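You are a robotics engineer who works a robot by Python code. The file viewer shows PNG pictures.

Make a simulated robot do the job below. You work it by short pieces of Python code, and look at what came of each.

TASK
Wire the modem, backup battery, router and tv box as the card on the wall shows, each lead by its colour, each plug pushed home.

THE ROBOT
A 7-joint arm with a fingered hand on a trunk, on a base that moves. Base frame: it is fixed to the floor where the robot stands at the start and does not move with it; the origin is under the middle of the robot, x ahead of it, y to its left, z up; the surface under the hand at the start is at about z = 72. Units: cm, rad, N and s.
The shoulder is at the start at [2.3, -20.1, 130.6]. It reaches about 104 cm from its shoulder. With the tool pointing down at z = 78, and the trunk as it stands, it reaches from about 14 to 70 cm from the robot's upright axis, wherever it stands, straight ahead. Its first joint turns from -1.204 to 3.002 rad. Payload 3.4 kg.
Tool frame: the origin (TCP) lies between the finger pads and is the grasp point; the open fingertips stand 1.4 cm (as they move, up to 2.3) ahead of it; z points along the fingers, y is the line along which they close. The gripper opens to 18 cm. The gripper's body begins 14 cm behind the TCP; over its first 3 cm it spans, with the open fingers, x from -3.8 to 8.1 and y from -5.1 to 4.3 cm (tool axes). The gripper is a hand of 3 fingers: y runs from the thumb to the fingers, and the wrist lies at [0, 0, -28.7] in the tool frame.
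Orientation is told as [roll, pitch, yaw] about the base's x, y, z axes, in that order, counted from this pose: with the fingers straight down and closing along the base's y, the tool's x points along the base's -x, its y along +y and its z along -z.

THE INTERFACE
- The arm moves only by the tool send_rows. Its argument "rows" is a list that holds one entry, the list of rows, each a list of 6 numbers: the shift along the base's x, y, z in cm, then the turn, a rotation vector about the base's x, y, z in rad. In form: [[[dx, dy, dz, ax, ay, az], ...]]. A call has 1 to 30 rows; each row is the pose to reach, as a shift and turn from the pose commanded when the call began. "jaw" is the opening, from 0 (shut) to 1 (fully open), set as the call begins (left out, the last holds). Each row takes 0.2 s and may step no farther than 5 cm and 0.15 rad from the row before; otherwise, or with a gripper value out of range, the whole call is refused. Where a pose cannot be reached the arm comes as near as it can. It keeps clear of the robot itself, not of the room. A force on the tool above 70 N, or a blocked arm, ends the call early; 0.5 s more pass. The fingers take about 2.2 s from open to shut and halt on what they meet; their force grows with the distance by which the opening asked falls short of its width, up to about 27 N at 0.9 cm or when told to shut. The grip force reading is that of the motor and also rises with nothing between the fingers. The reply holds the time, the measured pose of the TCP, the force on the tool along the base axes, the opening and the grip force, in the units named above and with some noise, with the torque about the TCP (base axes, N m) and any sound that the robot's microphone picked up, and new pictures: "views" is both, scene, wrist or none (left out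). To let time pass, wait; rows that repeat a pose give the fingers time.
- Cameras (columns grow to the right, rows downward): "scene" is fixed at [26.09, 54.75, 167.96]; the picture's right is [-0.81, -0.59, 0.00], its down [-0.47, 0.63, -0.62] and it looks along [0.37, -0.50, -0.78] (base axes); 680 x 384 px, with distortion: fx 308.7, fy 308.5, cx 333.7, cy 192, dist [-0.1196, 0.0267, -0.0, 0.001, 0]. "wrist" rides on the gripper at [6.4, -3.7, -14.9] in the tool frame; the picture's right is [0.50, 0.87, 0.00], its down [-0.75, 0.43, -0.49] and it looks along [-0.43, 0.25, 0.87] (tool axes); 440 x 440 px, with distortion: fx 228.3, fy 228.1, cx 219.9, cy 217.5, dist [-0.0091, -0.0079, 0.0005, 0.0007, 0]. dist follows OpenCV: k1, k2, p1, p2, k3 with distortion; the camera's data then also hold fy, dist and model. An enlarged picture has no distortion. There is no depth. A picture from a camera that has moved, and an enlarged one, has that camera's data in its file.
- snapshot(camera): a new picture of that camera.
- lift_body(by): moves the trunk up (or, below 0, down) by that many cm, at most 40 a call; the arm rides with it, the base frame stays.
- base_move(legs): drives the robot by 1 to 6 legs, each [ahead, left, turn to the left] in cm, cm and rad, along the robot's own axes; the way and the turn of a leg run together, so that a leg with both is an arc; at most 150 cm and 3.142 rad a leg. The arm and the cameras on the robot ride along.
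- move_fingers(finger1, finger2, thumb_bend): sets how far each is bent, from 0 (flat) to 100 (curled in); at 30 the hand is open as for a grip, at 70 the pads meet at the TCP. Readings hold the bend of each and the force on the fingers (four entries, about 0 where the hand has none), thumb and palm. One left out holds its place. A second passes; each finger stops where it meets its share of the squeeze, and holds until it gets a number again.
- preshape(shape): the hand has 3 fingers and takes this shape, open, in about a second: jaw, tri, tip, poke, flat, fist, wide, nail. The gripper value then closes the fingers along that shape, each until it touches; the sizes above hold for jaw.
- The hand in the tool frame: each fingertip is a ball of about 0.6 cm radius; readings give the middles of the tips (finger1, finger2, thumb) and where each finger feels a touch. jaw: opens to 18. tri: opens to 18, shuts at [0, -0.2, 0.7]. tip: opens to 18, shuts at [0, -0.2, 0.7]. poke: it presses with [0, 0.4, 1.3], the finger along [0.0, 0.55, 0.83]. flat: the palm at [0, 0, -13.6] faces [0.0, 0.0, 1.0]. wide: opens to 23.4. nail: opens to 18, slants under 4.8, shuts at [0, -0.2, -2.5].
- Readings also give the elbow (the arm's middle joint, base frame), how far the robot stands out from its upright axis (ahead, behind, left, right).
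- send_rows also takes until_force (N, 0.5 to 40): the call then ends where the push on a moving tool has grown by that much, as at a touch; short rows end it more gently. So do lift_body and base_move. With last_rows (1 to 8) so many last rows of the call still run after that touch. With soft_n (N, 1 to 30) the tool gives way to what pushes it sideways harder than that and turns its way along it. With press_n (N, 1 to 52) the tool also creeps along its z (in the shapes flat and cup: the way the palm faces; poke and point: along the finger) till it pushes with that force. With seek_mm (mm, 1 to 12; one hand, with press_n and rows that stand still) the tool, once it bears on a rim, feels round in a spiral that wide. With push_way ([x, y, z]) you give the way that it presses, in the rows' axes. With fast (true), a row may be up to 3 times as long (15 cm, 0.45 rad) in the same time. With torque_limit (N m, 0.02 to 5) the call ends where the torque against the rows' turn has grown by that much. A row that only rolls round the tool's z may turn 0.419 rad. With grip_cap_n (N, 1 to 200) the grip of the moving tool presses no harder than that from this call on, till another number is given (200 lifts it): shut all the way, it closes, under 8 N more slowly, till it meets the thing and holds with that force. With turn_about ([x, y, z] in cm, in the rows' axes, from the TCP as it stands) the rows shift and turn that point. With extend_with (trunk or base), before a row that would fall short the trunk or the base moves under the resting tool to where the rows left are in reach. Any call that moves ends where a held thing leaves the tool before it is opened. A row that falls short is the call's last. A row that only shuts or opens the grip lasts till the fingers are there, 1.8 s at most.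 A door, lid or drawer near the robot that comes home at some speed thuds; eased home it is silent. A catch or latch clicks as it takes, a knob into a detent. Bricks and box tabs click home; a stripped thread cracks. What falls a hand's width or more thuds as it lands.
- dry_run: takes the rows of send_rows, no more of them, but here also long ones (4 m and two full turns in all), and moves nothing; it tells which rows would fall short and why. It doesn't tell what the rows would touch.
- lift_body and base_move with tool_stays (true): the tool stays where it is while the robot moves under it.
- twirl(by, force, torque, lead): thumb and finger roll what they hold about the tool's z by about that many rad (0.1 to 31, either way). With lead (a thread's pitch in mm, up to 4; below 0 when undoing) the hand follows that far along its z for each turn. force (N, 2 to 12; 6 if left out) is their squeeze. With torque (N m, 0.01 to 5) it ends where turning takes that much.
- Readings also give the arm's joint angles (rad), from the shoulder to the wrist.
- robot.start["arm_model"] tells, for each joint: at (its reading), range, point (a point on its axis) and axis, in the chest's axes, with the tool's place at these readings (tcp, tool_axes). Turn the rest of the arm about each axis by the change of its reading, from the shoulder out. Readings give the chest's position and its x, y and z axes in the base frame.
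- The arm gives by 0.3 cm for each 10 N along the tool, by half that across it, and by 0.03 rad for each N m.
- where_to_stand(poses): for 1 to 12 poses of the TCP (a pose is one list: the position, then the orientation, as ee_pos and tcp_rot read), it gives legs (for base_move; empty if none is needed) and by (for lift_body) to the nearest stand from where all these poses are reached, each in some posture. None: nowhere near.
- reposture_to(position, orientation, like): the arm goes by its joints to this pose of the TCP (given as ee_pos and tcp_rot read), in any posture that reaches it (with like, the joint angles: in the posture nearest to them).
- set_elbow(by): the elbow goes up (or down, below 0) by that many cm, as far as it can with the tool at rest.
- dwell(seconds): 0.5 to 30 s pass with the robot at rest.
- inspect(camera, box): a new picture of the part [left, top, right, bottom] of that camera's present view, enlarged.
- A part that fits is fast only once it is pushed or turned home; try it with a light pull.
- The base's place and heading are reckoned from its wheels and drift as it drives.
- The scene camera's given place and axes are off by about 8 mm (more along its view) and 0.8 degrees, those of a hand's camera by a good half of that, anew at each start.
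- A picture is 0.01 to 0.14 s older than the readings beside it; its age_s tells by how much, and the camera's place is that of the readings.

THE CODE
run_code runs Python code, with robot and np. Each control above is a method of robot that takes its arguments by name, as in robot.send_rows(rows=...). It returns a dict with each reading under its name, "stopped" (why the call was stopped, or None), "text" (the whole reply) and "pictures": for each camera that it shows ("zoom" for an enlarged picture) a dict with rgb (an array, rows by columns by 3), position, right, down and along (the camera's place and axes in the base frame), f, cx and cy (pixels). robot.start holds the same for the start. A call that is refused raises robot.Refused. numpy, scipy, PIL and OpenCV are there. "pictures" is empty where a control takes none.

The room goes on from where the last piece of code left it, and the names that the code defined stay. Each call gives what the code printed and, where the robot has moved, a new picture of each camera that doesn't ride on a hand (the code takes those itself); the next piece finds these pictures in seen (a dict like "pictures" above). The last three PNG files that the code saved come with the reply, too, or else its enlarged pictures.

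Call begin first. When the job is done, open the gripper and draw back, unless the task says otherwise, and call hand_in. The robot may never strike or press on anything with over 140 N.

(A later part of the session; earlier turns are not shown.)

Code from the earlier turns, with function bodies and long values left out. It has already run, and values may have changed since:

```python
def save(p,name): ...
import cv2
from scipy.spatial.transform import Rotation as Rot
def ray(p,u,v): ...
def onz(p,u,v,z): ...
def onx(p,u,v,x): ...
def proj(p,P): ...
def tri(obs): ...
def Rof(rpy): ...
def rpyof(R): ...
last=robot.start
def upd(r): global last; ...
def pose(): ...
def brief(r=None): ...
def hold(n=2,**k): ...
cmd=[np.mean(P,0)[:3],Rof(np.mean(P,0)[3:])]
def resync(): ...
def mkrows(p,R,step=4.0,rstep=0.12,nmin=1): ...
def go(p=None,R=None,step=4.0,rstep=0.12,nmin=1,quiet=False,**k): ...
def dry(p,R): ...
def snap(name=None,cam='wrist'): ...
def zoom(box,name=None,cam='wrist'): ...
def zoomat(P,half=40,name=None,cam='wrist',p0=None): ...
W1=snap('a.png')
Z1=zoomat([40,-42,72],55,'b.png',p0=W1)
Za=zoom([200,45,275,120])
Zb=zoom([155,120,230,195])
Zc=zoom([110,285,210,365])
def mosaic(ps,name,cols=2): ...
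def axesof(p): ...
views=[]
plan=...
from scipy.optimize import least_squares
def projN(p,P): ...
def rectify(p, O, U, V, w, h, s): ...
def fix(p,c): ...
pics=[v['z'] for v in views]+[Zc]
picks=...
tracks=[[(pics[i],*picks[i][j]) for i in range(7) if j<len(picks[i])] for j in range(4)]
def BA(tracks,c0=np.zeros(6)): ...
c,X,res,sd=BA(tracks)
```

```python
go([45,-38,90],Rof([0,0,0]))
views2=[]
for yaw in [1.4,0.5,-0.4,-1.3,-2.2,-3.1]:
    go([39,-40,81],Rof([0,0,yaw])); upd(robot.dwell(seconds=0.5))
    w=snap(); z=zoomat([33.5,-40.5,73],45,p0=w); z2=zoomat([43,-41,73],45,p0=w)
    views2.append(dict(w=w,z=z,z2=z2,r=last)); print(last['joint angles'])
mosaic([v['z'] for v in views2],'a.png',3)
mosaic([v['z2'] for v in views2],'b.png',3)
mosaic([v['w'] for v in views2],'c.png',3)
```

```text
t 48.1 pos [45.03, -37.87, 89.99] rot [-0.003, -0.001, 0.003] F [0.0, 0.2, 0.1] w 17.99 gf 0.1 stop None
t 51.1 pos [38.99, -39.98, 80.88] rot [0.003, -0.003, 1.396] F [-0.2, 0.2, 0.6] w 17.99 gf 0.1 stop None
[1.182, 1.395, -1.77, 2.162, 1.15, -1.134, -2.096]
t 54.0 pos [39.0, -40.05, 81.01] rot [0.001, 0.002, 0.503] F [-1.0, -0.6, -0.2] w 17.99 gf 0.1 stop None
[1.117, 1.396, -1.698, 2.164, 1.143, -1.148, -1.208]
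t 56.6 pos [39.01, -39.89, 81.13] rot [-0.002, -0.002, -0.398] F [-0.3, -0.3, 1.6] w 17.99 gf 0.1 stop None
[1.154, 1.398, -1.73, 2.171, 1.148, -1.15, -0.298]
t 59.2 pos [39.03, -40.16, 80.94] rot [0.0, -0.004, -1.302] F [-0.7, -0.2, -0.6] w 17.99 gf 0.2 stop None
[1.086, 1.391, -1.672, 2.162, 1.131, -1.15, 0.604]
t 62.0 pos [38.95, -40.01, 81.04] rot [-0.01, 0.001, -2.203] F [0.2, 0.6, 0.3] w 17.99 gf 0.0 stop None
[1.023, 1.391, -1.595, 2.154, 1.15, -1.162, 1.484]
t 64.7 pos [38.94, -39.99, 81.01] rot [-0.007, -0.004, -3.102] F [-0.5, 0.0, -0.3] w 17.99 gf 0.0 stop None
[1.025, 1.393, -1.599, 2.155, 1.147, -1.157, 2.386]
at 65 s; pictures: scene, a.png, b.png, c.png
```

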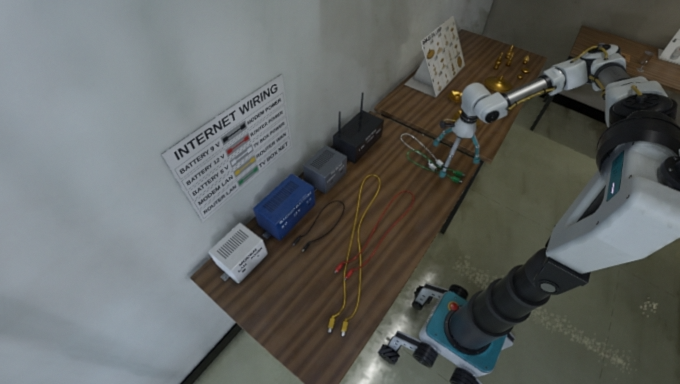

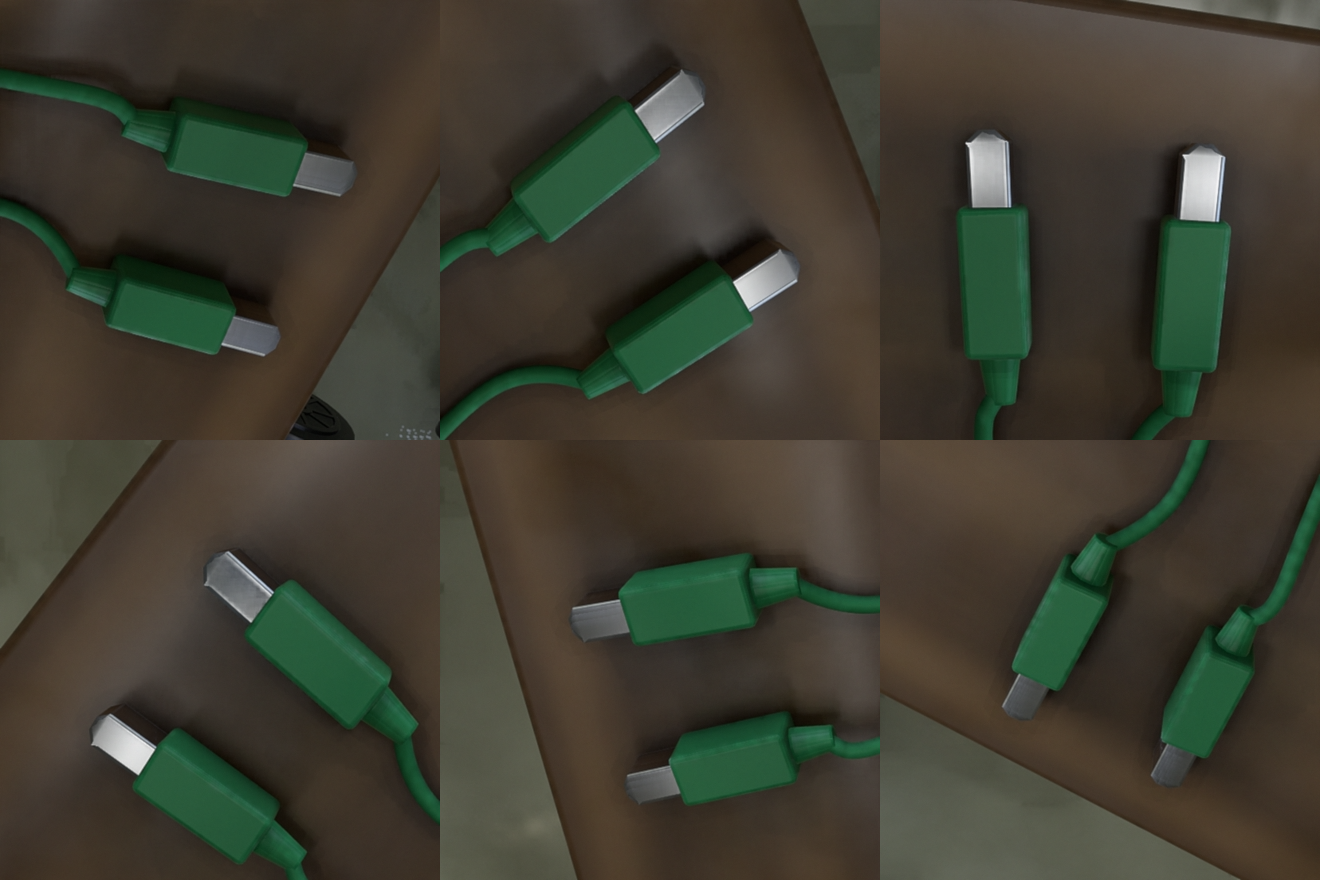

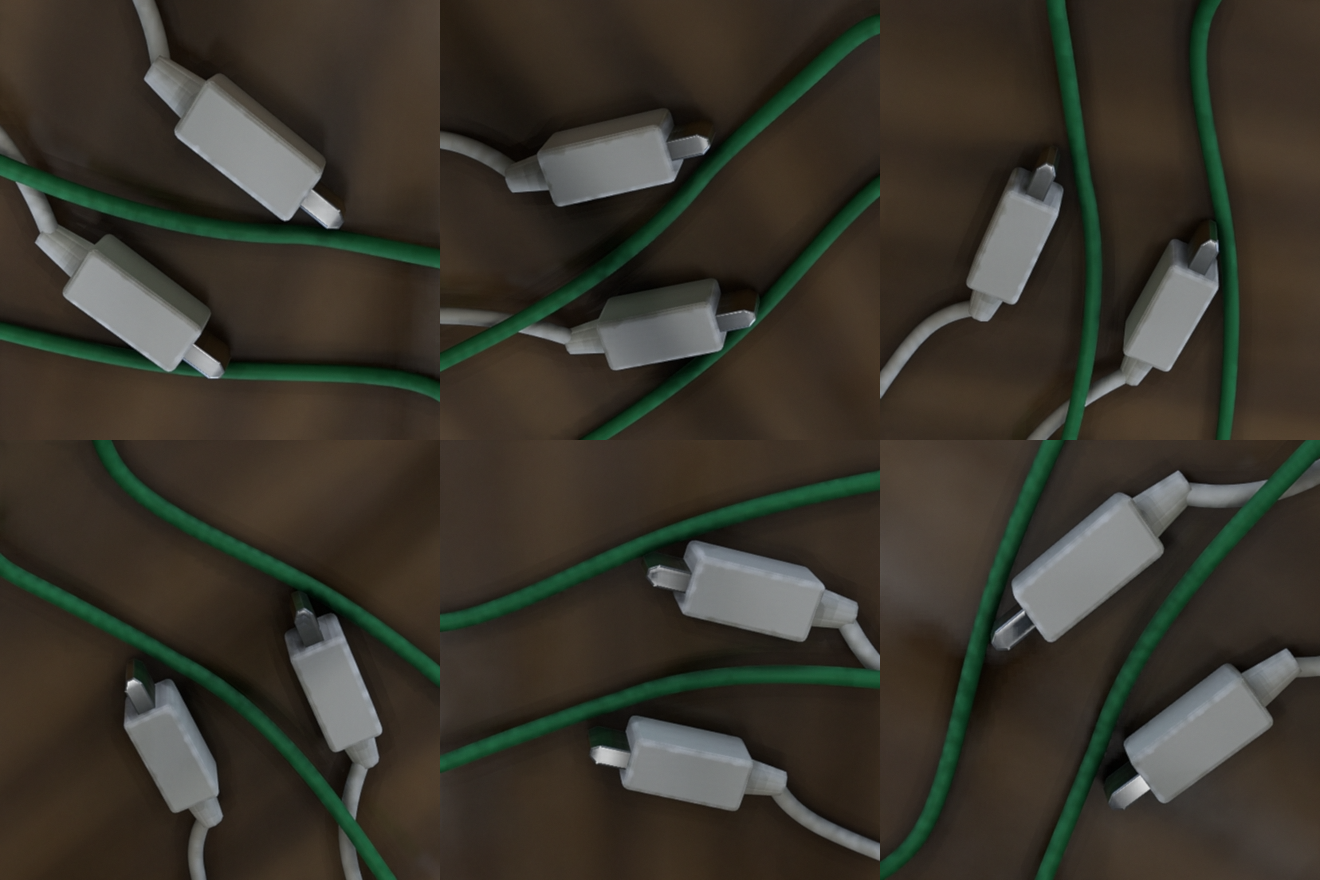

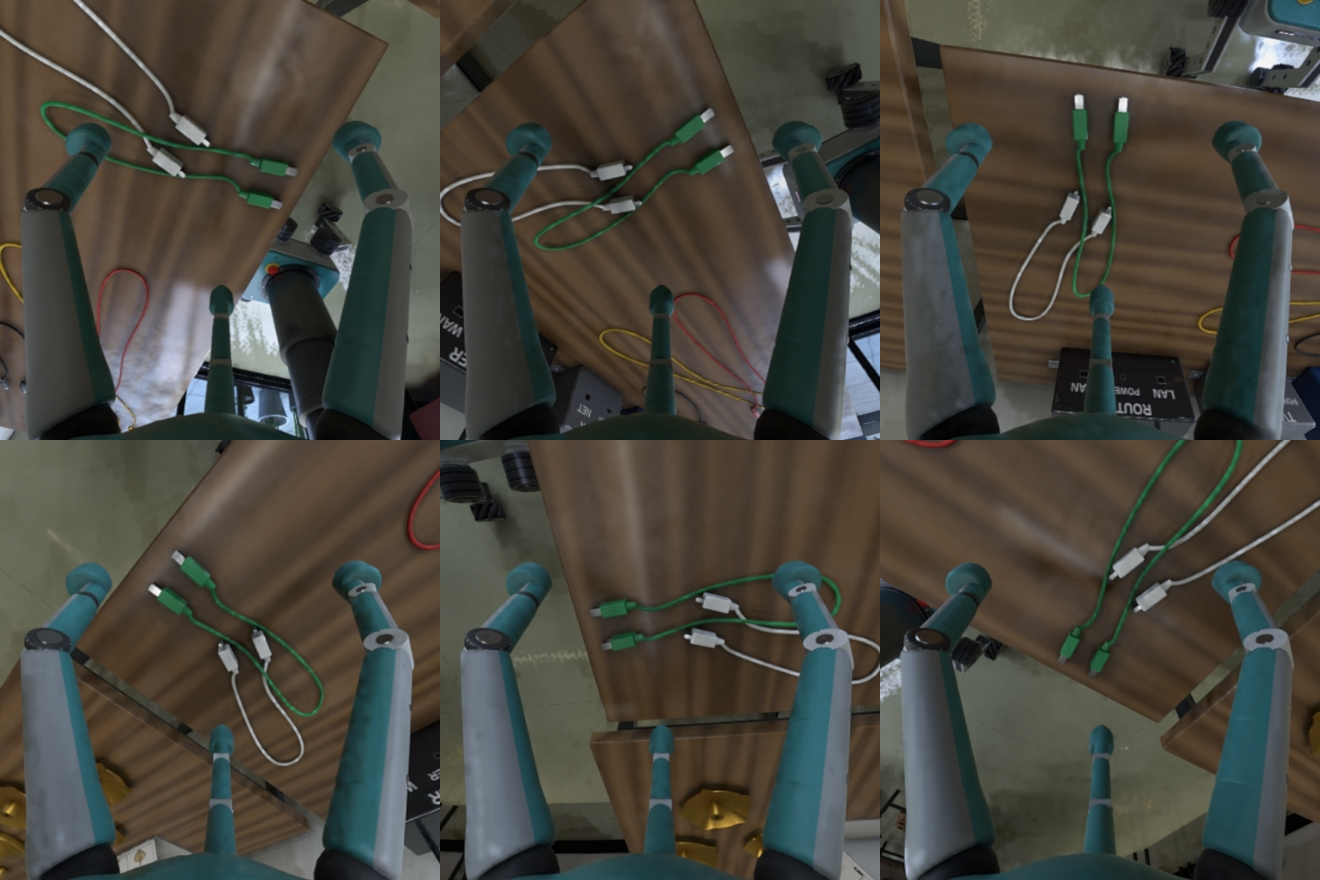

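```python
from scipy.spatial import ConvexHull
def cmask(p,col):
    im=cv2.GaussianBlur(np.asarray(p['rgb']).astype(np.float32),(0,0),0.8); r,g,b=im[...,0],im[...,1],im[...,2]
    if col=='g': return (g-r>12)&(g-b>8)&((g-b)>0.2*g)
    if col=='w': return (np.minimum(np.minimum(r,g),b)>62)&(np.abs(r-b)<0.17*r)&(np.abs(g-r)<0.15*g)
    if col=='y': return (r-b>0.62*r)&(g>0.68*r)&(r>55)
    if col=='r': return (r>55)&(g<0.5*r)
    if col=='k': return (r<1.18*b+3)&(r<75)&(g<1.15*r+3)
def contour(p,col):
    m=cmask(p,col).astype(np.uint8); m=cv2.morphologyEx(m,cv2.MORPH_CLOSE,np.ones((3,3),np.uint8))
    cs,_=cv2.findContours(m,cv2.RETR_EXTERNAL,cv2.CHAIN_APPROX_NONE)
    cs=[c[:,0,:] for c in cs if len(c)>40]
    return np.vstack(cs).astype(float) if cs else np.zeros((0,2))
SG=np.array([[a,b,c] for a in(-1,1) for b in(-1,1) for c in(-1,1)],float)
def sdhull(H,Q):
    h=ConvexHull(H); V=H[h.vertices]; Vn=np.roll(V,-1,0); E=Vn-V
    t=np.clip(np.einsum('qij,ij->qi',Q[:,None]-V,E)/np.maximum((E*E).sum(1),1e-12),0,1)
    d=np.linalg.norm(Q[:,None]-V-t[...,None]*E,axis=2).min(1)
    ins=(Q@h.equations[:,:2].T+h.equations[:,2]).max(1)<0
    return np.where(ins,-d,d)
def sdbody(p,C,R,dims,Q,rr=0.12):
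    P=C+(SG*(np.array(dims)/2-rr))@R.T; dep=(C-p['position'])@np.array(p['along']); s=p['f']/dep
    return sdhull(projN(p,P),Q)/s-rr
def Rz(a): return Rot.from_euler('z',a).as_matrix()
def drawbox(im,p,C,R,dims,col=(255,0,255)):
    uv=projN(p,C+(SG*np.array(dims)/2)@R.T)
    for i in range(8):
        for j in range(i):
            if np.abs(SG[i]-SG[j]).sum()==2: cv2.line(im,tuple((uv[i]*16).astype(int).tolist()),tuple((uv[j]*16).astype(int).tolist()),col,1,cv2.LINE_AA,4)
    return im
# rough picks of the top-face middles
gp=[[(235,154),(170,315)],[(147,170),(240,330)],[(113,283),(312,297)],[(205,360),(315,218)],[(295,330),(248,167)],[(330,255),(180,190)]]
wp=[[(247,153),(130,312)],[(168,170),(222,337)],[(133,250),(293,315)],[(170,320),(337,257)],[(245,330),(308,160)],[(320,300),(208,133)]]
tr2=[[(views2[i]['z'],*gp[i][j]) for i in range(6)] for j in range(2)]+[[(views2[i]['z2'],*wp[i][j]) for i in range(6)] for j in range(2)]
c,X,res,sd=BA(tracks+tr2); print(c.round(4).tolist(),sd.round(4).tolist()); print(X); print(res.std())
x0=np.r_[c,72,2.9,1.4,1.6,2.6,1.3,1.7,X[4,:2],3.25,X[5,:2],3.3,X[6,:2],2.85,X[7,:2],2.85]
x0[6]=X[4,2]-1.6
data=[(views2[i][k],contour(views2[i][k],col),j) for i in range(6) for k,col,js in(('z','g',(0,1)),('z2','w',(2,3))) for j in js]+[(Za,contour(Za,'g'),j) for j in(0,1)]+[(Zb,contour(Zb,'w'),j) for j in (2,3)]
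def pm(x,j):
    dims=x[7:10] if j<2 else x[10:13]; q=x[13+3*j:16+3*j]
    return np.array([q[0],q[1],x[6]+dims[2]/2]),Rz(q[2]),dims
x=x0.copy()
for thr in (0.35,0.15,0.08):
    sel=[Q[np.abs(sdbody(fix(p,x[:6]),*pm(x,j),Q))<thr][::3] for p,Q,j in data]
    def f(y):
        xx=y[:25]; XX=y[25:].reshape(-1,3)
        res=[sdbody(fix(p,xx[:6]),*pm(xx,j),Q)/0.03 for (p,_,j),Q in zip(data,sel)]
        r2=[]
        for t,P in zip(tracks,XX):
            for p,u,v in t:
                q=fix(p,xx[:6]); r2+=list((projN(q,P)[0]-[u,v])/p['f']*np.linalg.norm(P-q['position'])/0.015)
        return np.r_[np.concatenate(res),r2,xx[:3]/0.2,xx[3:6]/0.004]
    s=least_squares(f,np.r_[x,X[:4].ravel()],loss='soft_l1',max_nfev=25); x=s.x[:25]; X[:4]=s.x[25:].reshape(-1,3)
    print(x.round(3).tolist(),np.median(np.abs(s.fun))*0.03)
print(X[:4])
ims=[]
for k,js in(('z',(0,1)),('z2',(2,3))):
    for i in range(6):
        p=fix(views2[i][k],x[:6]); im=np.ascontiguousarray(p['rgb']).astype(np.uint8).copy()
        for j in js: drawbox(im,p,*pm(x,j))
        ims.append(im)
mosaic(ims[:6],'a.png',3);mosaic(ims[6:],'b.png',3)
```

```text
[0.052, -0.2628, -0.8146, 0.0006, -0.011, 0.0046] [0.0437, 0.1267, 0.0893, 0.0029, 0.0015, 0.0011]
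[[ 72.   -38.71  76.55]
 [ 72.09 -32.24  76.57]
 [ 72.17 -25.77  76.6 ]
 [ 72.19 -22.8   73.37]
 [ 34.27 -42.71  73.07]
 [ 34.04 -38.74  73.23]
 [ 43.29 -43.15  73.52]
 [ 44.7  -39.31  73.47]]
0.07584787508909761
[0.842, -0.508, -0.666, 0.004, -0.039, -0.003, 70.905, 2.949, 1.275, 1.777, 2.895, 1.264, 1.638, 34.213, -42.686, 3.255, 34.009, -38.683, 3.199, 43.43, -43.317, 2.802, 44.948, -39.287, 2.802] 0.0494447232256649
[0.947, -0.617, -0.566, 0.003, -0.043, -0.003, 70.692, 2.916, 1.265, 1.87, 2.923, 1.278, 1.652, 34.207, -42.685, 3.254, 34.008, -38.672, 3.193, 43.459, -43.349, 2.801, 44.993, -39.296, 2.799] 0.03918685915606874
[0.96, -0.475, -0.604, 0.006, -0.043, -0.004, 70.837, 2.913, 1.254, 1.893, 2.931, 1.292, 1.598, 34.231, -42.686, 3.254, 34.027, -38.677, 3.194, 43.459, -43.345, 2.807, 44.99, -39.3, 2.799] 0.024084521150541105
[[ 72.05 -39.1   76.32]
 [ 72.2  -32.61  76.24]
 [ 72.46 -26.13  76.07]
 [ 72.56 -23.23  72.77]]
at 65 s; pictures: a.png, b.png
```

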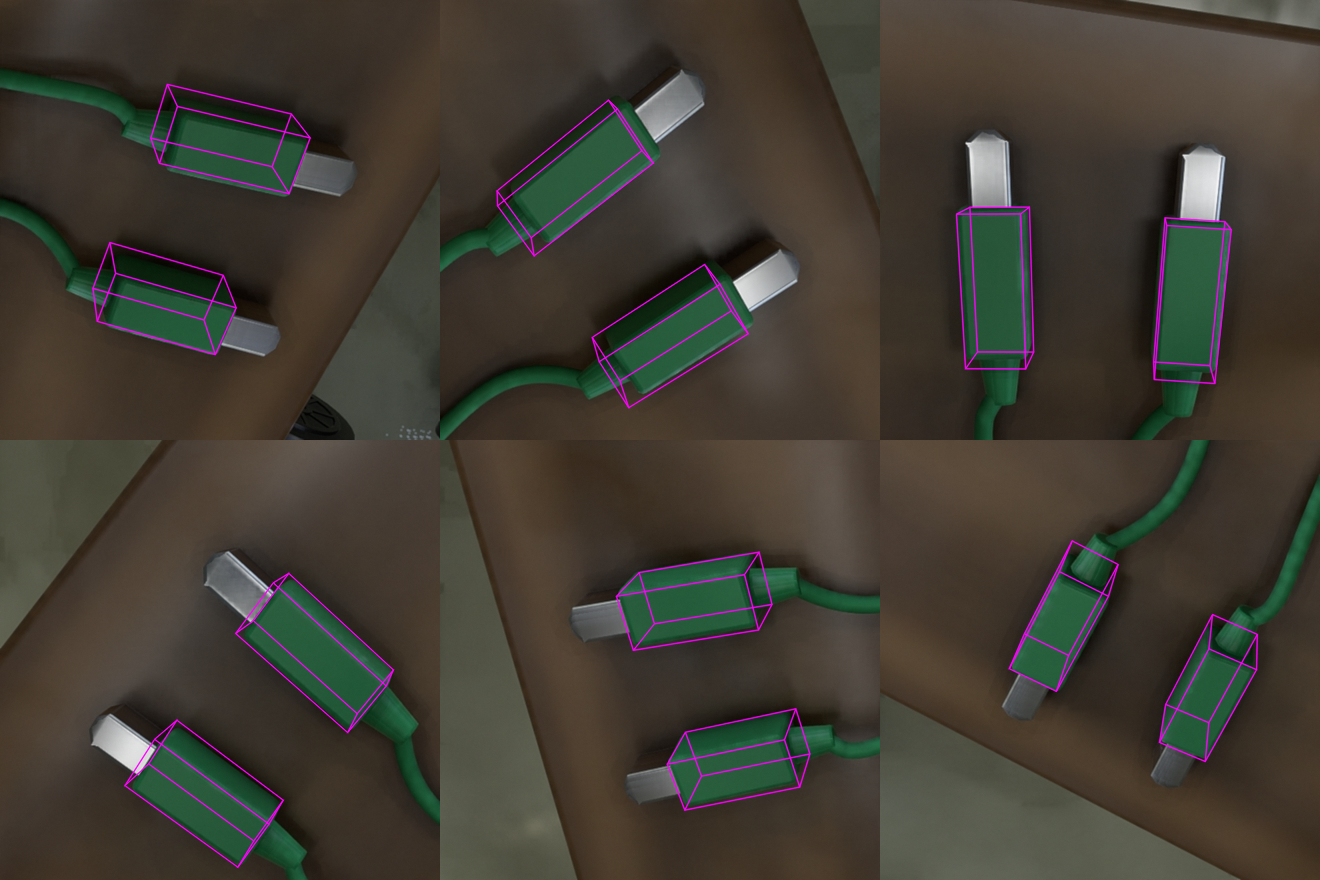

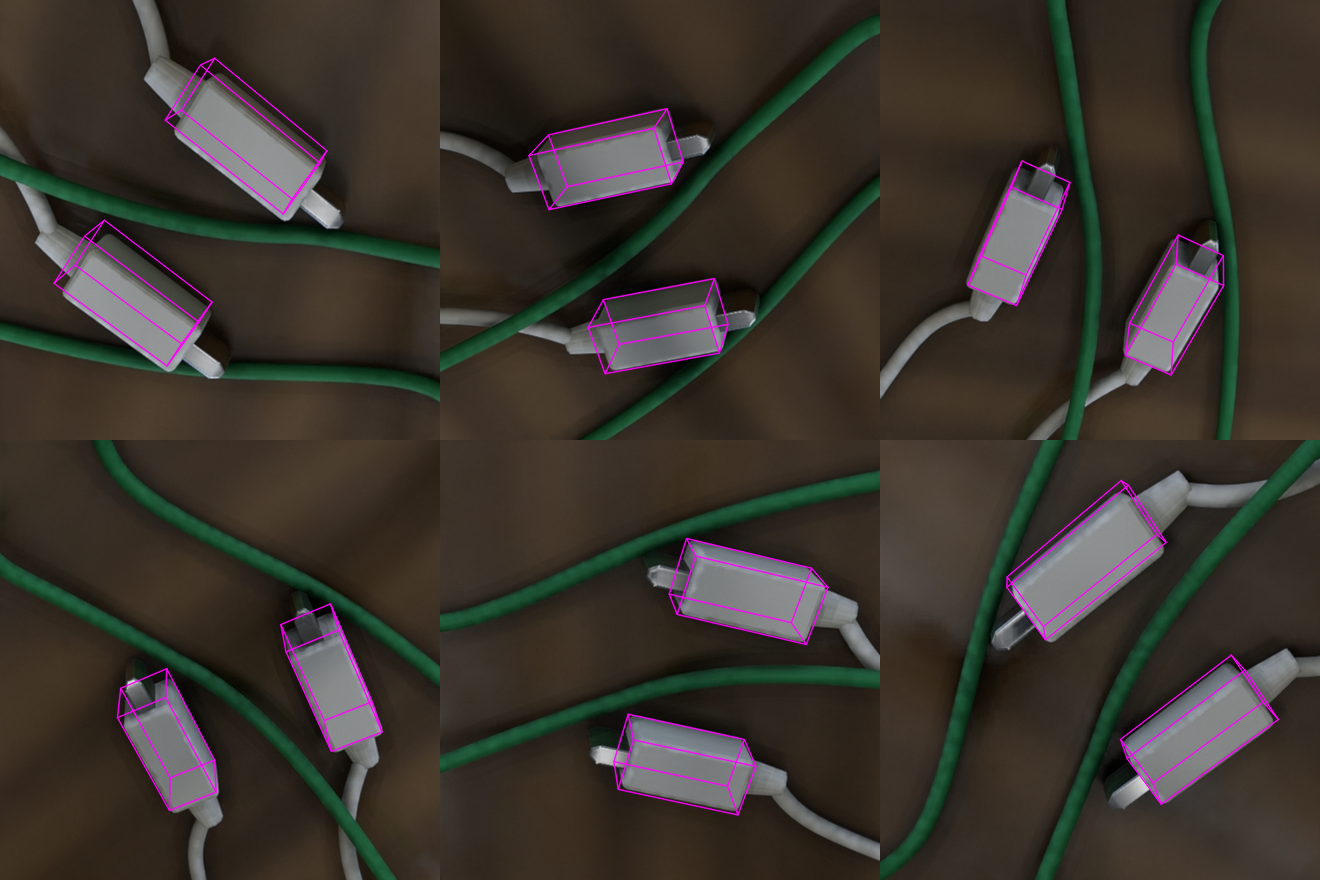

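```python
go([45,-25,88],Rof([0,0,-0.52]))
fv=[]
for j in [1.0,0.6,0.3,0.08,0.0]:
    hold(3,jaw=j); upd(robot.dwell(seconds=0.5))
    w=snap()
    if j>0.5: zs=[zoom([10,100,150,240]),zoom([290,100,430,240]),zoom([150,240,290,380])]
    else: zs=[zoom([50,130,190,270]),zoom([250,130,390,270]),zoom([150,150,290,290])]
    fv.append(dict(w=w,zs=zs,r=last)); print(last['fingertips'],last['gripper_force'])
mosaic(fv[0]['zs']+fv[1]['zs'],'a.png',3)
mosaic(fv[2]['zs']+fv[3]['zs']+fv[4]['zs'],'b.png',3)
hold(3,jaw=0.08)
p=zoomat(cmd[0]+[0,0,6],32,'c.png',cam='scene')
```

```text
t 70.2 pos [45.02, -25.03, 88.07] rot [-0.005, -0.001, -0.52] F [0.2, -0.8, 0.1] w 17.99 gf 0.1 stop None
[[8.43, 4.82, 0.77], [-8.41, 4.8, 0.8], [-0.02, -9.63, 0.76]] 0.1
[[5.2, 3.01, 0.71], [-5.17, 2.97, 0.7], [-0.04, -5.99, 0.68]] 0.0
[[2.88, 1.52, 0.69], [-2.89, 1.6, 0.71], [0.03, -3.3, 0.69]] 0.0
[[1.22, 0.63, 0.72], [-1.23, 0.79, 0.75], [-0.1, -1.37, 0.78]] 0.1
[[0.31, 0.39, 0.71], [-0.4, 0.4, 0.76], [-0.07, -0.09, 0.59]] 27.4
at 81 s; pictures: scene, a.png, b.png, c.png
```

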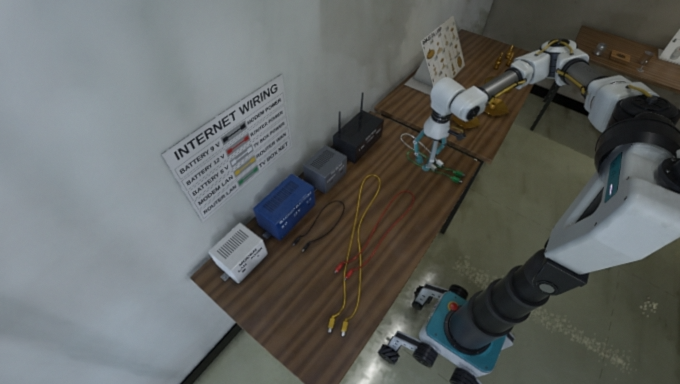

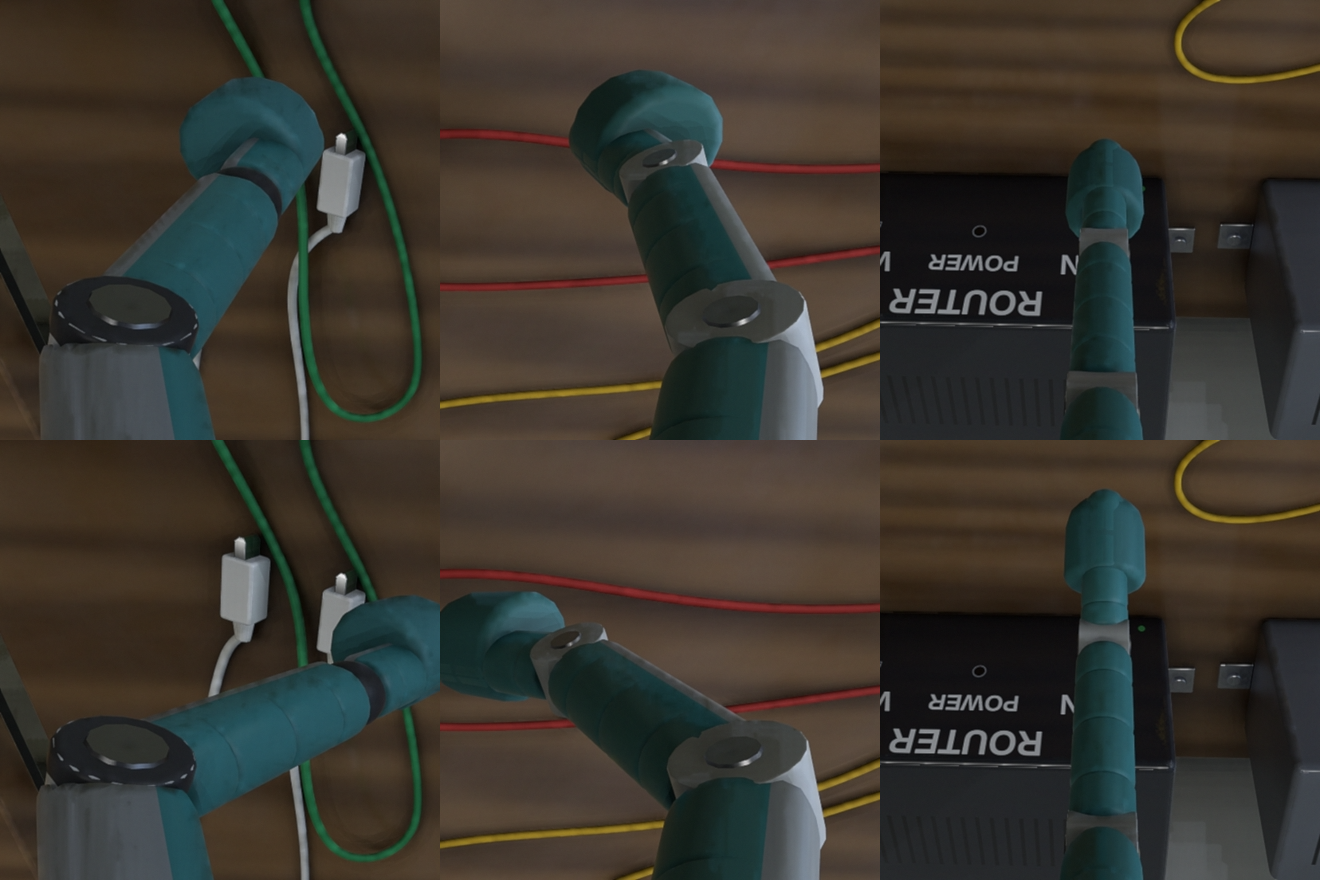

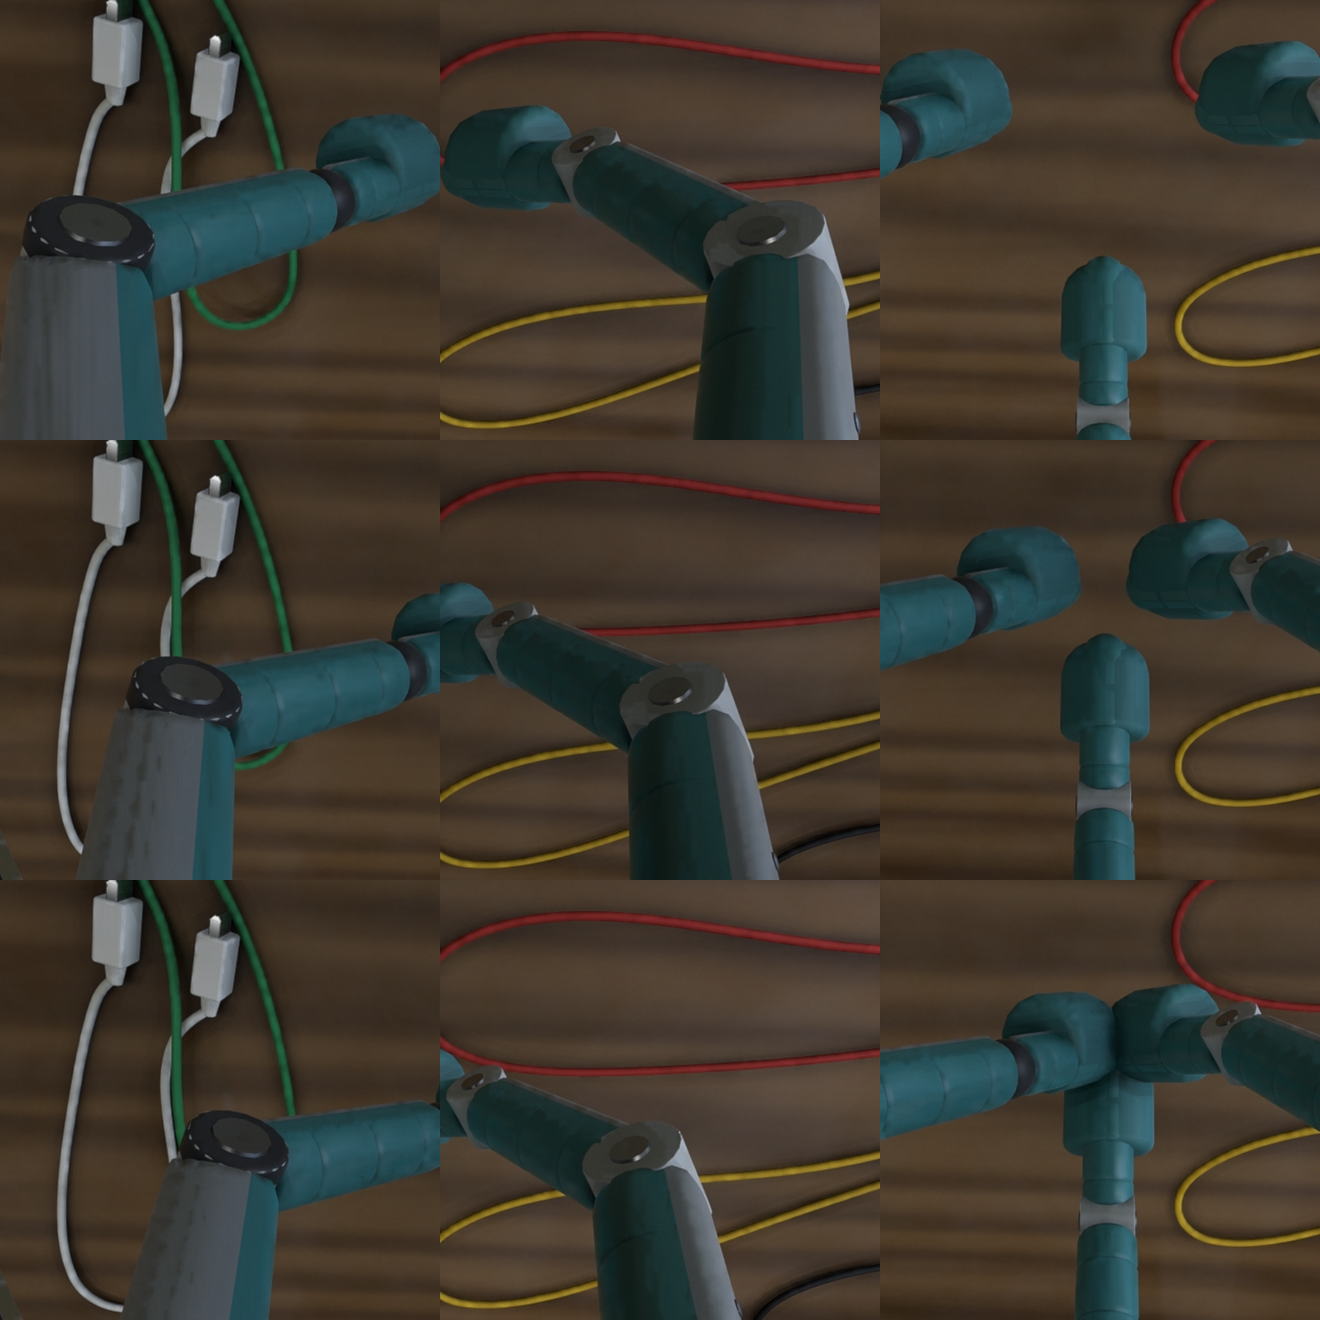

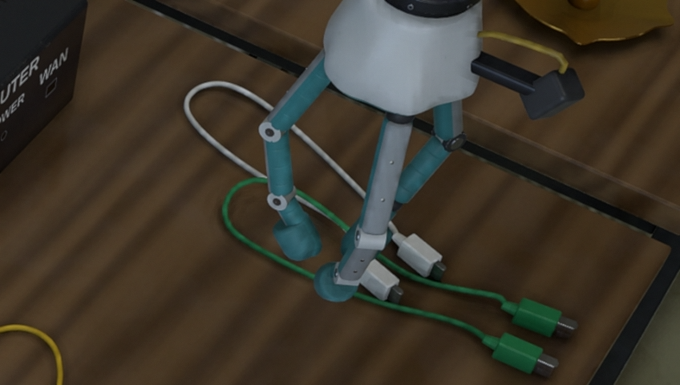

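```python
CAL=np.array([0.4,-0.15,-0.75,0.004,-0.018,0.002])
hold(3,jaw=1.0)
go([62,-24,82],Rof([0,-0.9,-0.3]))
w=snap(); 
ims=[]
for P in ([72.2,-25.7,76.5],[72.1,-32.2,76.5]):
    z=fix(zoomat(P,30,p0=fix(w,CAL)),CAL); ims.append(z)
    ims.append(rectify(z,P,[0,-1,0],[0,0,-1],4.4,4.4,100))
go([62,-9,82],Rof([0,-0.9,-0.3]))
w=snap(); 
for P in ([72.6,-11.5,76.5],[72.6,-6.5,76.5]):
    z=fix(zoomat(P,30,p0=fix(w,CAL)),CAL); ims.append(z)
    ims.append(rectify(z,P,[0,-1,0],[0,0,-1],4.4,4.4,100))
mosaic(ims,'a.png',4); save(w,'b.png')
```

```text
t 86.5 pos [61.91, -24.04, 81.93] rot [-0.002, -0.9, -0.299] F [-0.3, -0.2, -0.2] w 18.02 gf 0.1 stop None
t 87.9 pos [61.92, -8.95, 81.99] rot [-0.007, -0.901, -0.301] F [0.6, 0.5, 0.5] w 18.02 gf 0.0 stop None
at 88 s; pictures: scene, a.png, b.png
```

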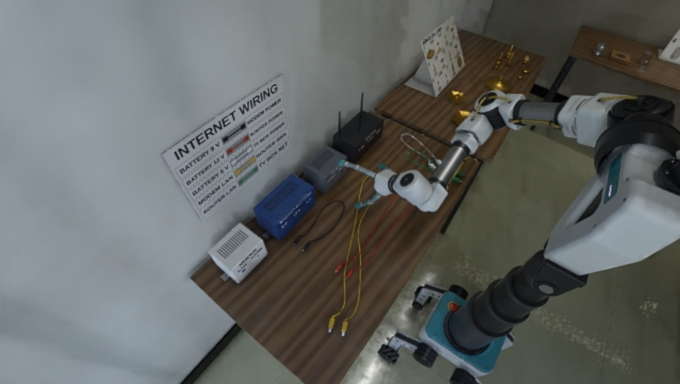

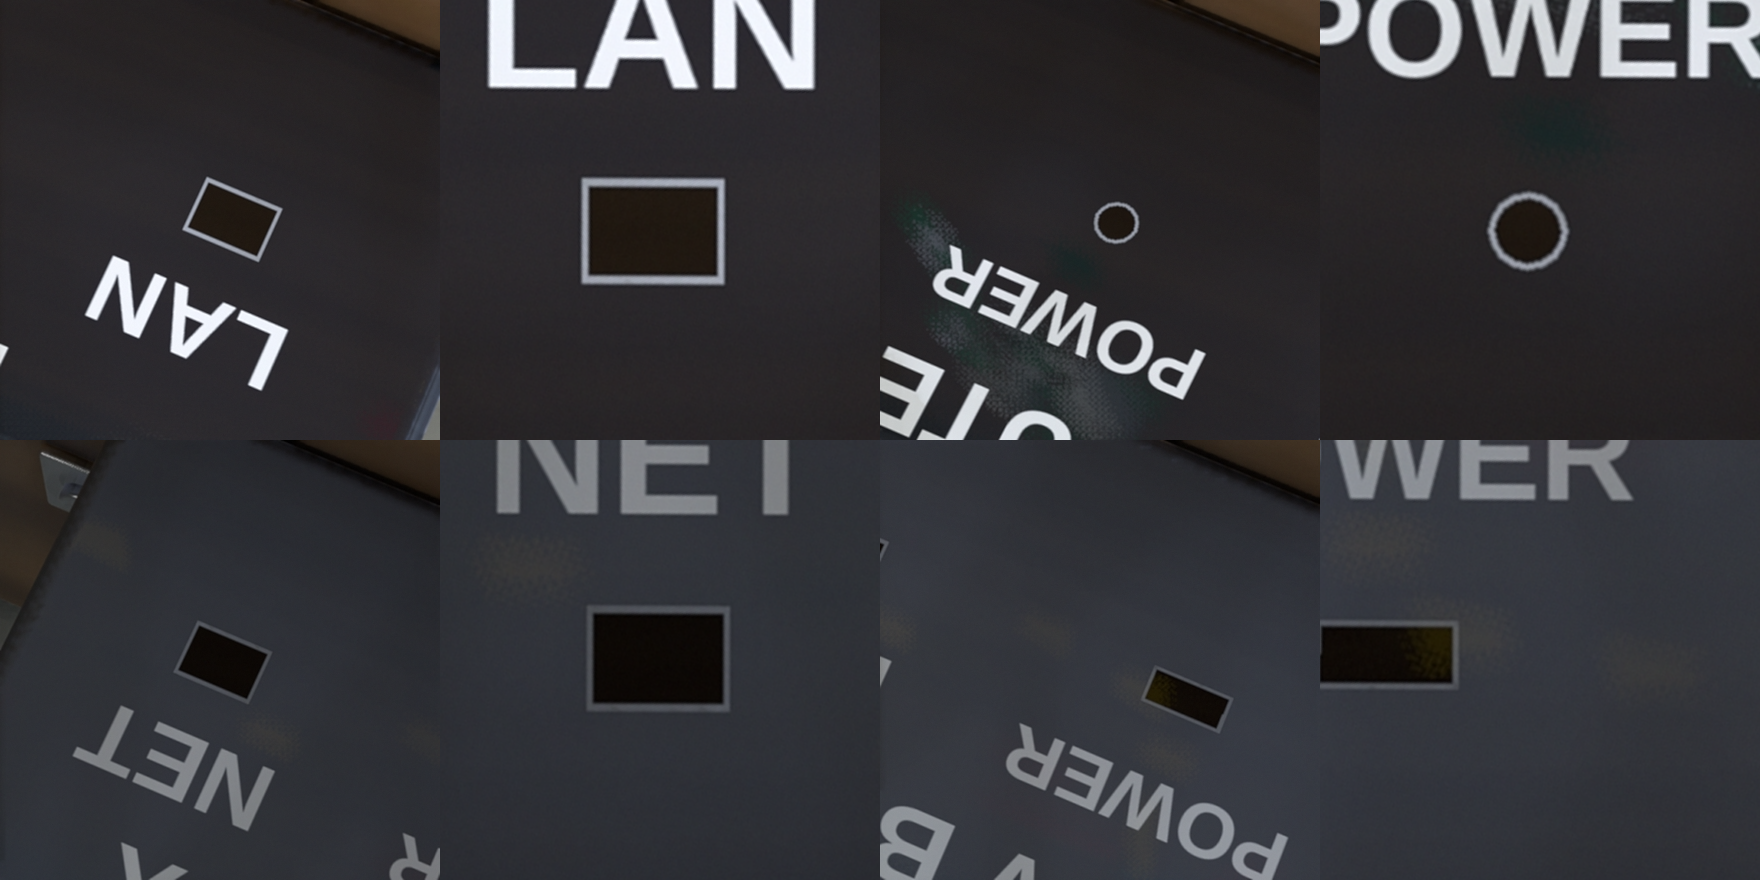

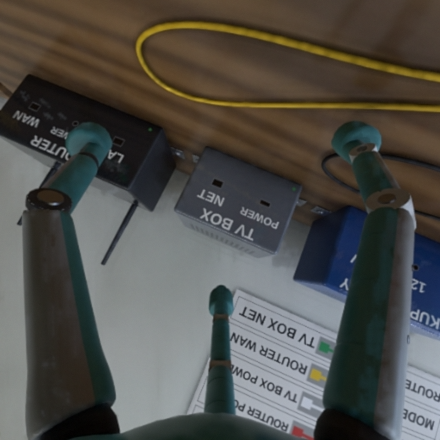

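```python
def tipsW(r): return np.array(r['ee_pos'])+np.array(r['fingertips'])@Rof(r['tcp_rot']).T
def drawball(im,p,C,rad,col=(255,255,0)):
    uv=projN(p,C)[0]; d=C-p['position']; n=d/np.linalg.norm(d); a=np.cross(n,[0.3,0.5,0.8]); a/=np.linalg.norm(a); b=np.cross(n,a)
    t=np.linspace(0,2*np.pi,40); uv=projN(p,C+rad*(np.outer(np.cos(t),a)+np.outer(np.sin(t),b)))
    cv2.polylines(im,[(uv*16).astype(np.int32)],True,col,1,cv2.LINE_AA,4)
def img(p): return np.ascontiguousarray(p['rgb']).astype(np.uint8).copy()
c1=np.array([-0.07,0,0,0,-0.0067,0.0])
ims=[]
for i,k in [(0,0),(0,1),(0,2),(1,2),(2,2),(3,2)]:
    p=fix(fv[i]['zs'][k],c1); im=img(p)
    for C in tipsW(fv[i]['r']): drawball(im,p,C,0.6)
    ims.append(im)
mosaic(ims,'a.png',3)
go([50,-15,90],Rof([0,0,0]))
ims=[]
for b in [(70,70,55),(72,72,55),(75,75,55),(80,80,55),(66,66,80),(66,66,100)]:
    r=upd(robot.move_fingers(finger1=b[0],finger2=b[1],thumb_bend=b[2])); r=upd(robot.dwell(seconds=1))
    print(b,r['fingertips'],r['bend'],r['finger forces'],r['gripper_force'],r['gripper_width'])
    ims.append(zoom([140,140,300,300]))
mosaic(ims,'b.png',3)
```

```text
t 90.0 pos [50.05, -14.82, 90.16] rot [-0.006, 0.0, 0.003] F [0.3, 0.0, -0.1] w 18.02 gf 0.0 stop None
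(70, 70, 55) [[0.65, 0.36, 0.82], [-0.6, 0.27, 0.79], [-0.05, -4.03, 0.69]] [70.0, 70.0, 55.0] [0.0, 0.0, 0.0, 0.0, 0.0, 0.1] 0.1 2.95
(72, 72, 55) [[0.49, 0.01, 0.61], [-0.46, 0.06, 0.49], [-0.05, -4.03, 0.69]] [71.0, 71.0, 55.0] [0.1, 0.0, 0.0, 0.0, 0.1, 0.0] 0.0 2.66
(75, 75, 55) [[0.38, -0.21, 0.18], [-0.41, -0.26, 0.16], [-0.05, -4.03, 0.69]] [72.0, 72.0, 55.0] [0.0, 0.0, 0.0, 0.0, 0.0, 0.1] 0.1 2.36
(80, 80, 55) [[0.38, -0.61, -0.03], [-0.32, -0.78, -0.05], [-0.05, -4.03, 0.69]] [72.0, 73.0, 55.0] [0.1, 0.1, 0.0, 0.0, 0.0, 0.1] 0.1 2.06
(66, 66, 80) [[1.29, 0.7, 0.7], [-1.36, 0.79, 0.64], [0.02, 1.66, -0.39]] [66.0, 66.0, 80.0] [0.0, 0.1, 0.0, 0.0, 0.1, 0.0] 0.0 0.48
(66, 66, 100) [[1.29, 0.7, 0.7], [-1.36, 0.79, 0.64], [-0.01, 5.22, -3.85]] [66.0, 66.0, 100.0] [0.0, 0.0, 0.1, 0.0, 0.1, 0.0] 0.1 5.08
at 103 s; pictures: scene, a.png, b.png
```

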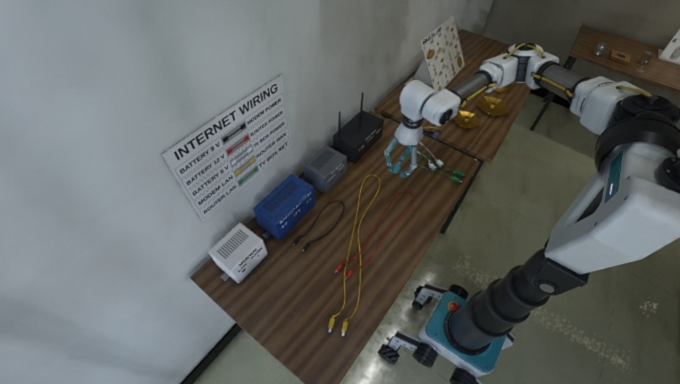

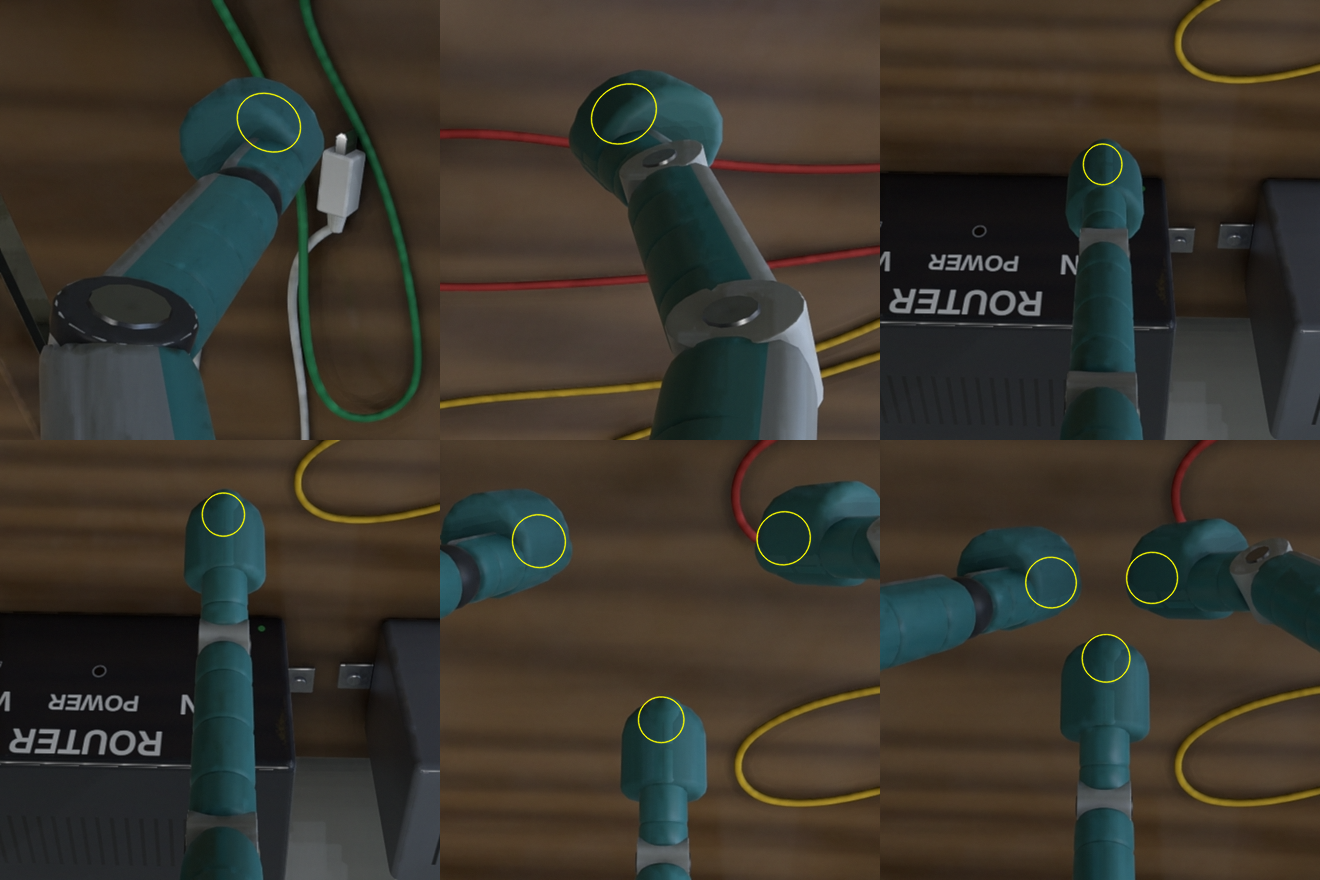

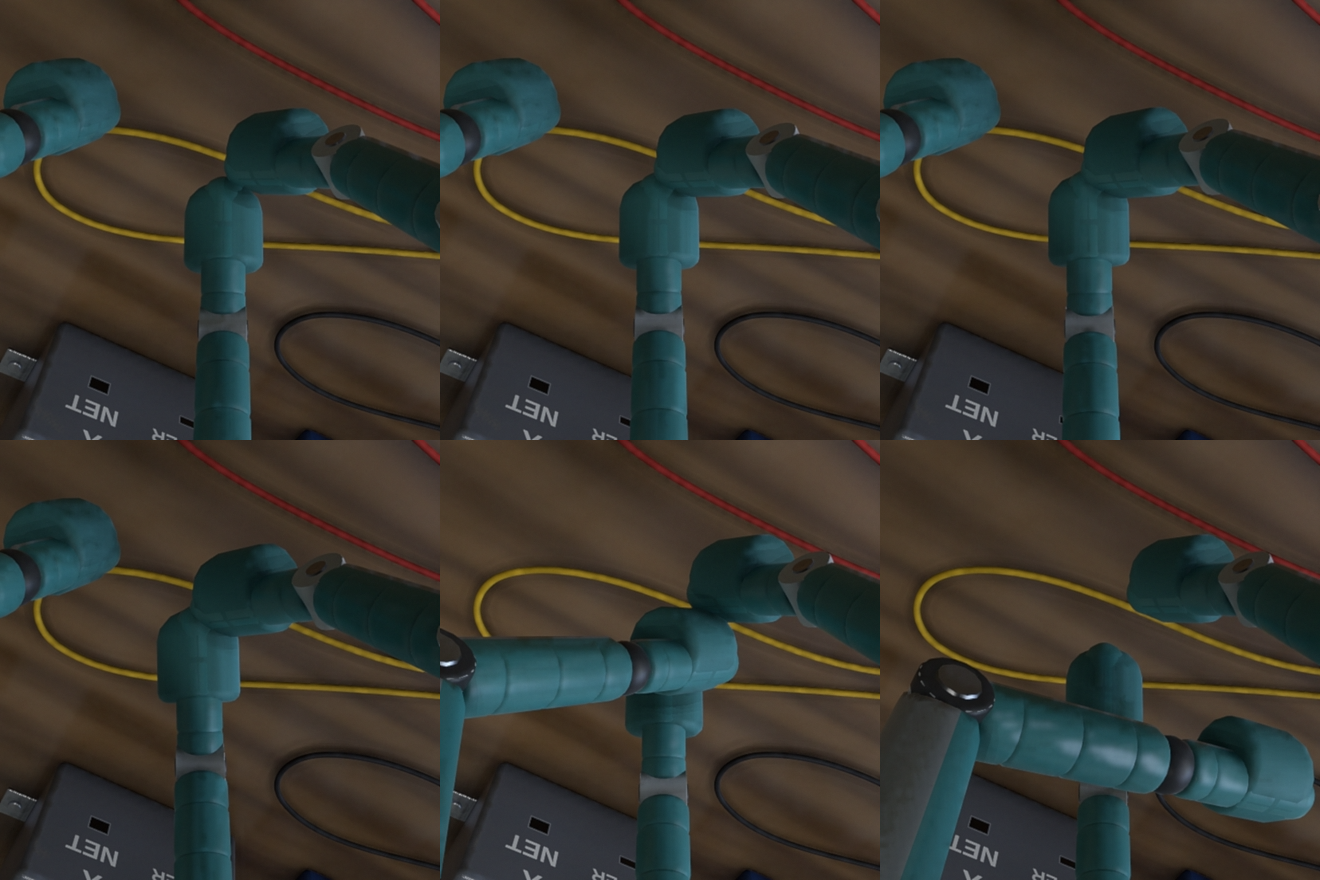

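```python
def ang_res(p,C,u,v):
    o,d=ray(p,u,v); w=C-o; return np.linalg.norm(w-d*(w@d))
edge=[(0,2,1,224,139),(1,2,1,224,49),(2,2,1,222,255),(3,2,1,223,193),(2,2,2,132,108),(2,2,0,316,110),(3,2,2,201,150),(3,2,0,247,148)]
line=[(0,2,224,140),(1,2,224,49),(2,2,222,255),(3,2,223,193),(0,2,222,380),(1,2,222,380),(2,2,223,410),(3,2,224,360)]
allp={}
for t in tracks+tr2:
    for p,u,v in t: allp.setdefault(tuple(np.round(p['position'],1)),len(allp))
T=tracks+tr2
X0=np.array([tri(t)[0] for t in T])
def f(y):
    c=y[:6]; rad=y[6]; XX=y[7:7+3*len(T)].reshape(-1,3); D=y[7+3*len(T):].reshape(-1,3); res=[]
    for i,k,fi,u,v in edge: res.append((ang_res(fix(fv[i]['zs'][k],c),tipsW(fv[i]['r'])[fi],u,v)-rad)/0.05)
    for i,k,u,v in line:
        p=fix(fv[i]['zs'][k],c); o,d=ray(p,u,v); R=Rof(fv[i]['r']['tcp_rot']); dep=14 if v>300 else 18
        Pt=R.T@(o+d*dep-np.array(fv[i]['r']['ee_pos'])); res.append((Pt@np.array([0.5,0.866,0]))/0.04)
    for t,P in zip(T,XX):
        for p,u,v in t:
            q=fix(p,c); q['position']=q['position']+D[allp[tuple(np.round(p['position'],1))]]
            res+=list((projN(q,P)[0]-[u,v])/p['f']*np.linalg.norm(P-q['position'])/0.04)
    return np.r_[res,(rad-0.6)/0.05,D.ravel()/0.1,c[:2]/0.3,c[2]/0.6,c[3:]/0.006]
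s=least_squares(f,np.r_[np.zeros(6),0.6,X0.ravel(),np.zeros(3*len(allp))],loss='soft_l1')
CAL=s.x[:6].copy(); print(s.x[:7].round(4).tolist()); print(np.sqrt(np.diag(np.linalg.inv(s.jac.T@s.jac)))[:7].round(4).tolist())
print(s.x[7:7+3*len(T)].reshape(-1,3)); print(s.x[7+3*len(T):].reshape(-1,3)); print(s.fun[:16])
```

```text
[-0.0716, 0.0781, -0.5716, 0.0047, -0.0077, 0.0006, 0.6272]
[0.0569, 0.0797, 0.1732, 0.0035, 0.0032, 0.0031, 0.0302]
[[ 71.87 -38.55  76.89]
 [ 71.9  -32.18  76.91]
 [ 71.96 -25.81  76.91]
 [ 72.01 -22.88  73.68]
 [ 34.47 -42.57  74.03]
 [ 34.22 -38.83  74.18]
 [ 43.12 -43.04  74.4 ]
 [ 44.46 -39.33  74.38]]
[[-0.01  0.05 -0.01]
 [-0.11 -0.08 -0.03]
 [ 0.   -0.02 -0.  ]
 [ 0.03  0.05  0.03]
 [ 0.01  0.06 -0.01]
 [-0.02 -0.01 -0.08]
 [ 0.09 -0.05  0.14]
 [-0.06 -0.15 -0.11]
 [ 0.08  0.08  0.02]
 [ 0.    0.13  0.  ]
 [-0.07  0.04 -0.08]
 [ 0.03 -0.06  0.05]
 [ 0.01 -0.04  0.11]]
[-0.27 -0.   -0.24  0.54  0.86 -0.82  1.37 -0.35  0.05  0.07 -1.03 -0.36 -0.34 -0.34  0.08  0.55]
at 103 s; pictures: none, as the robot has not moved
```

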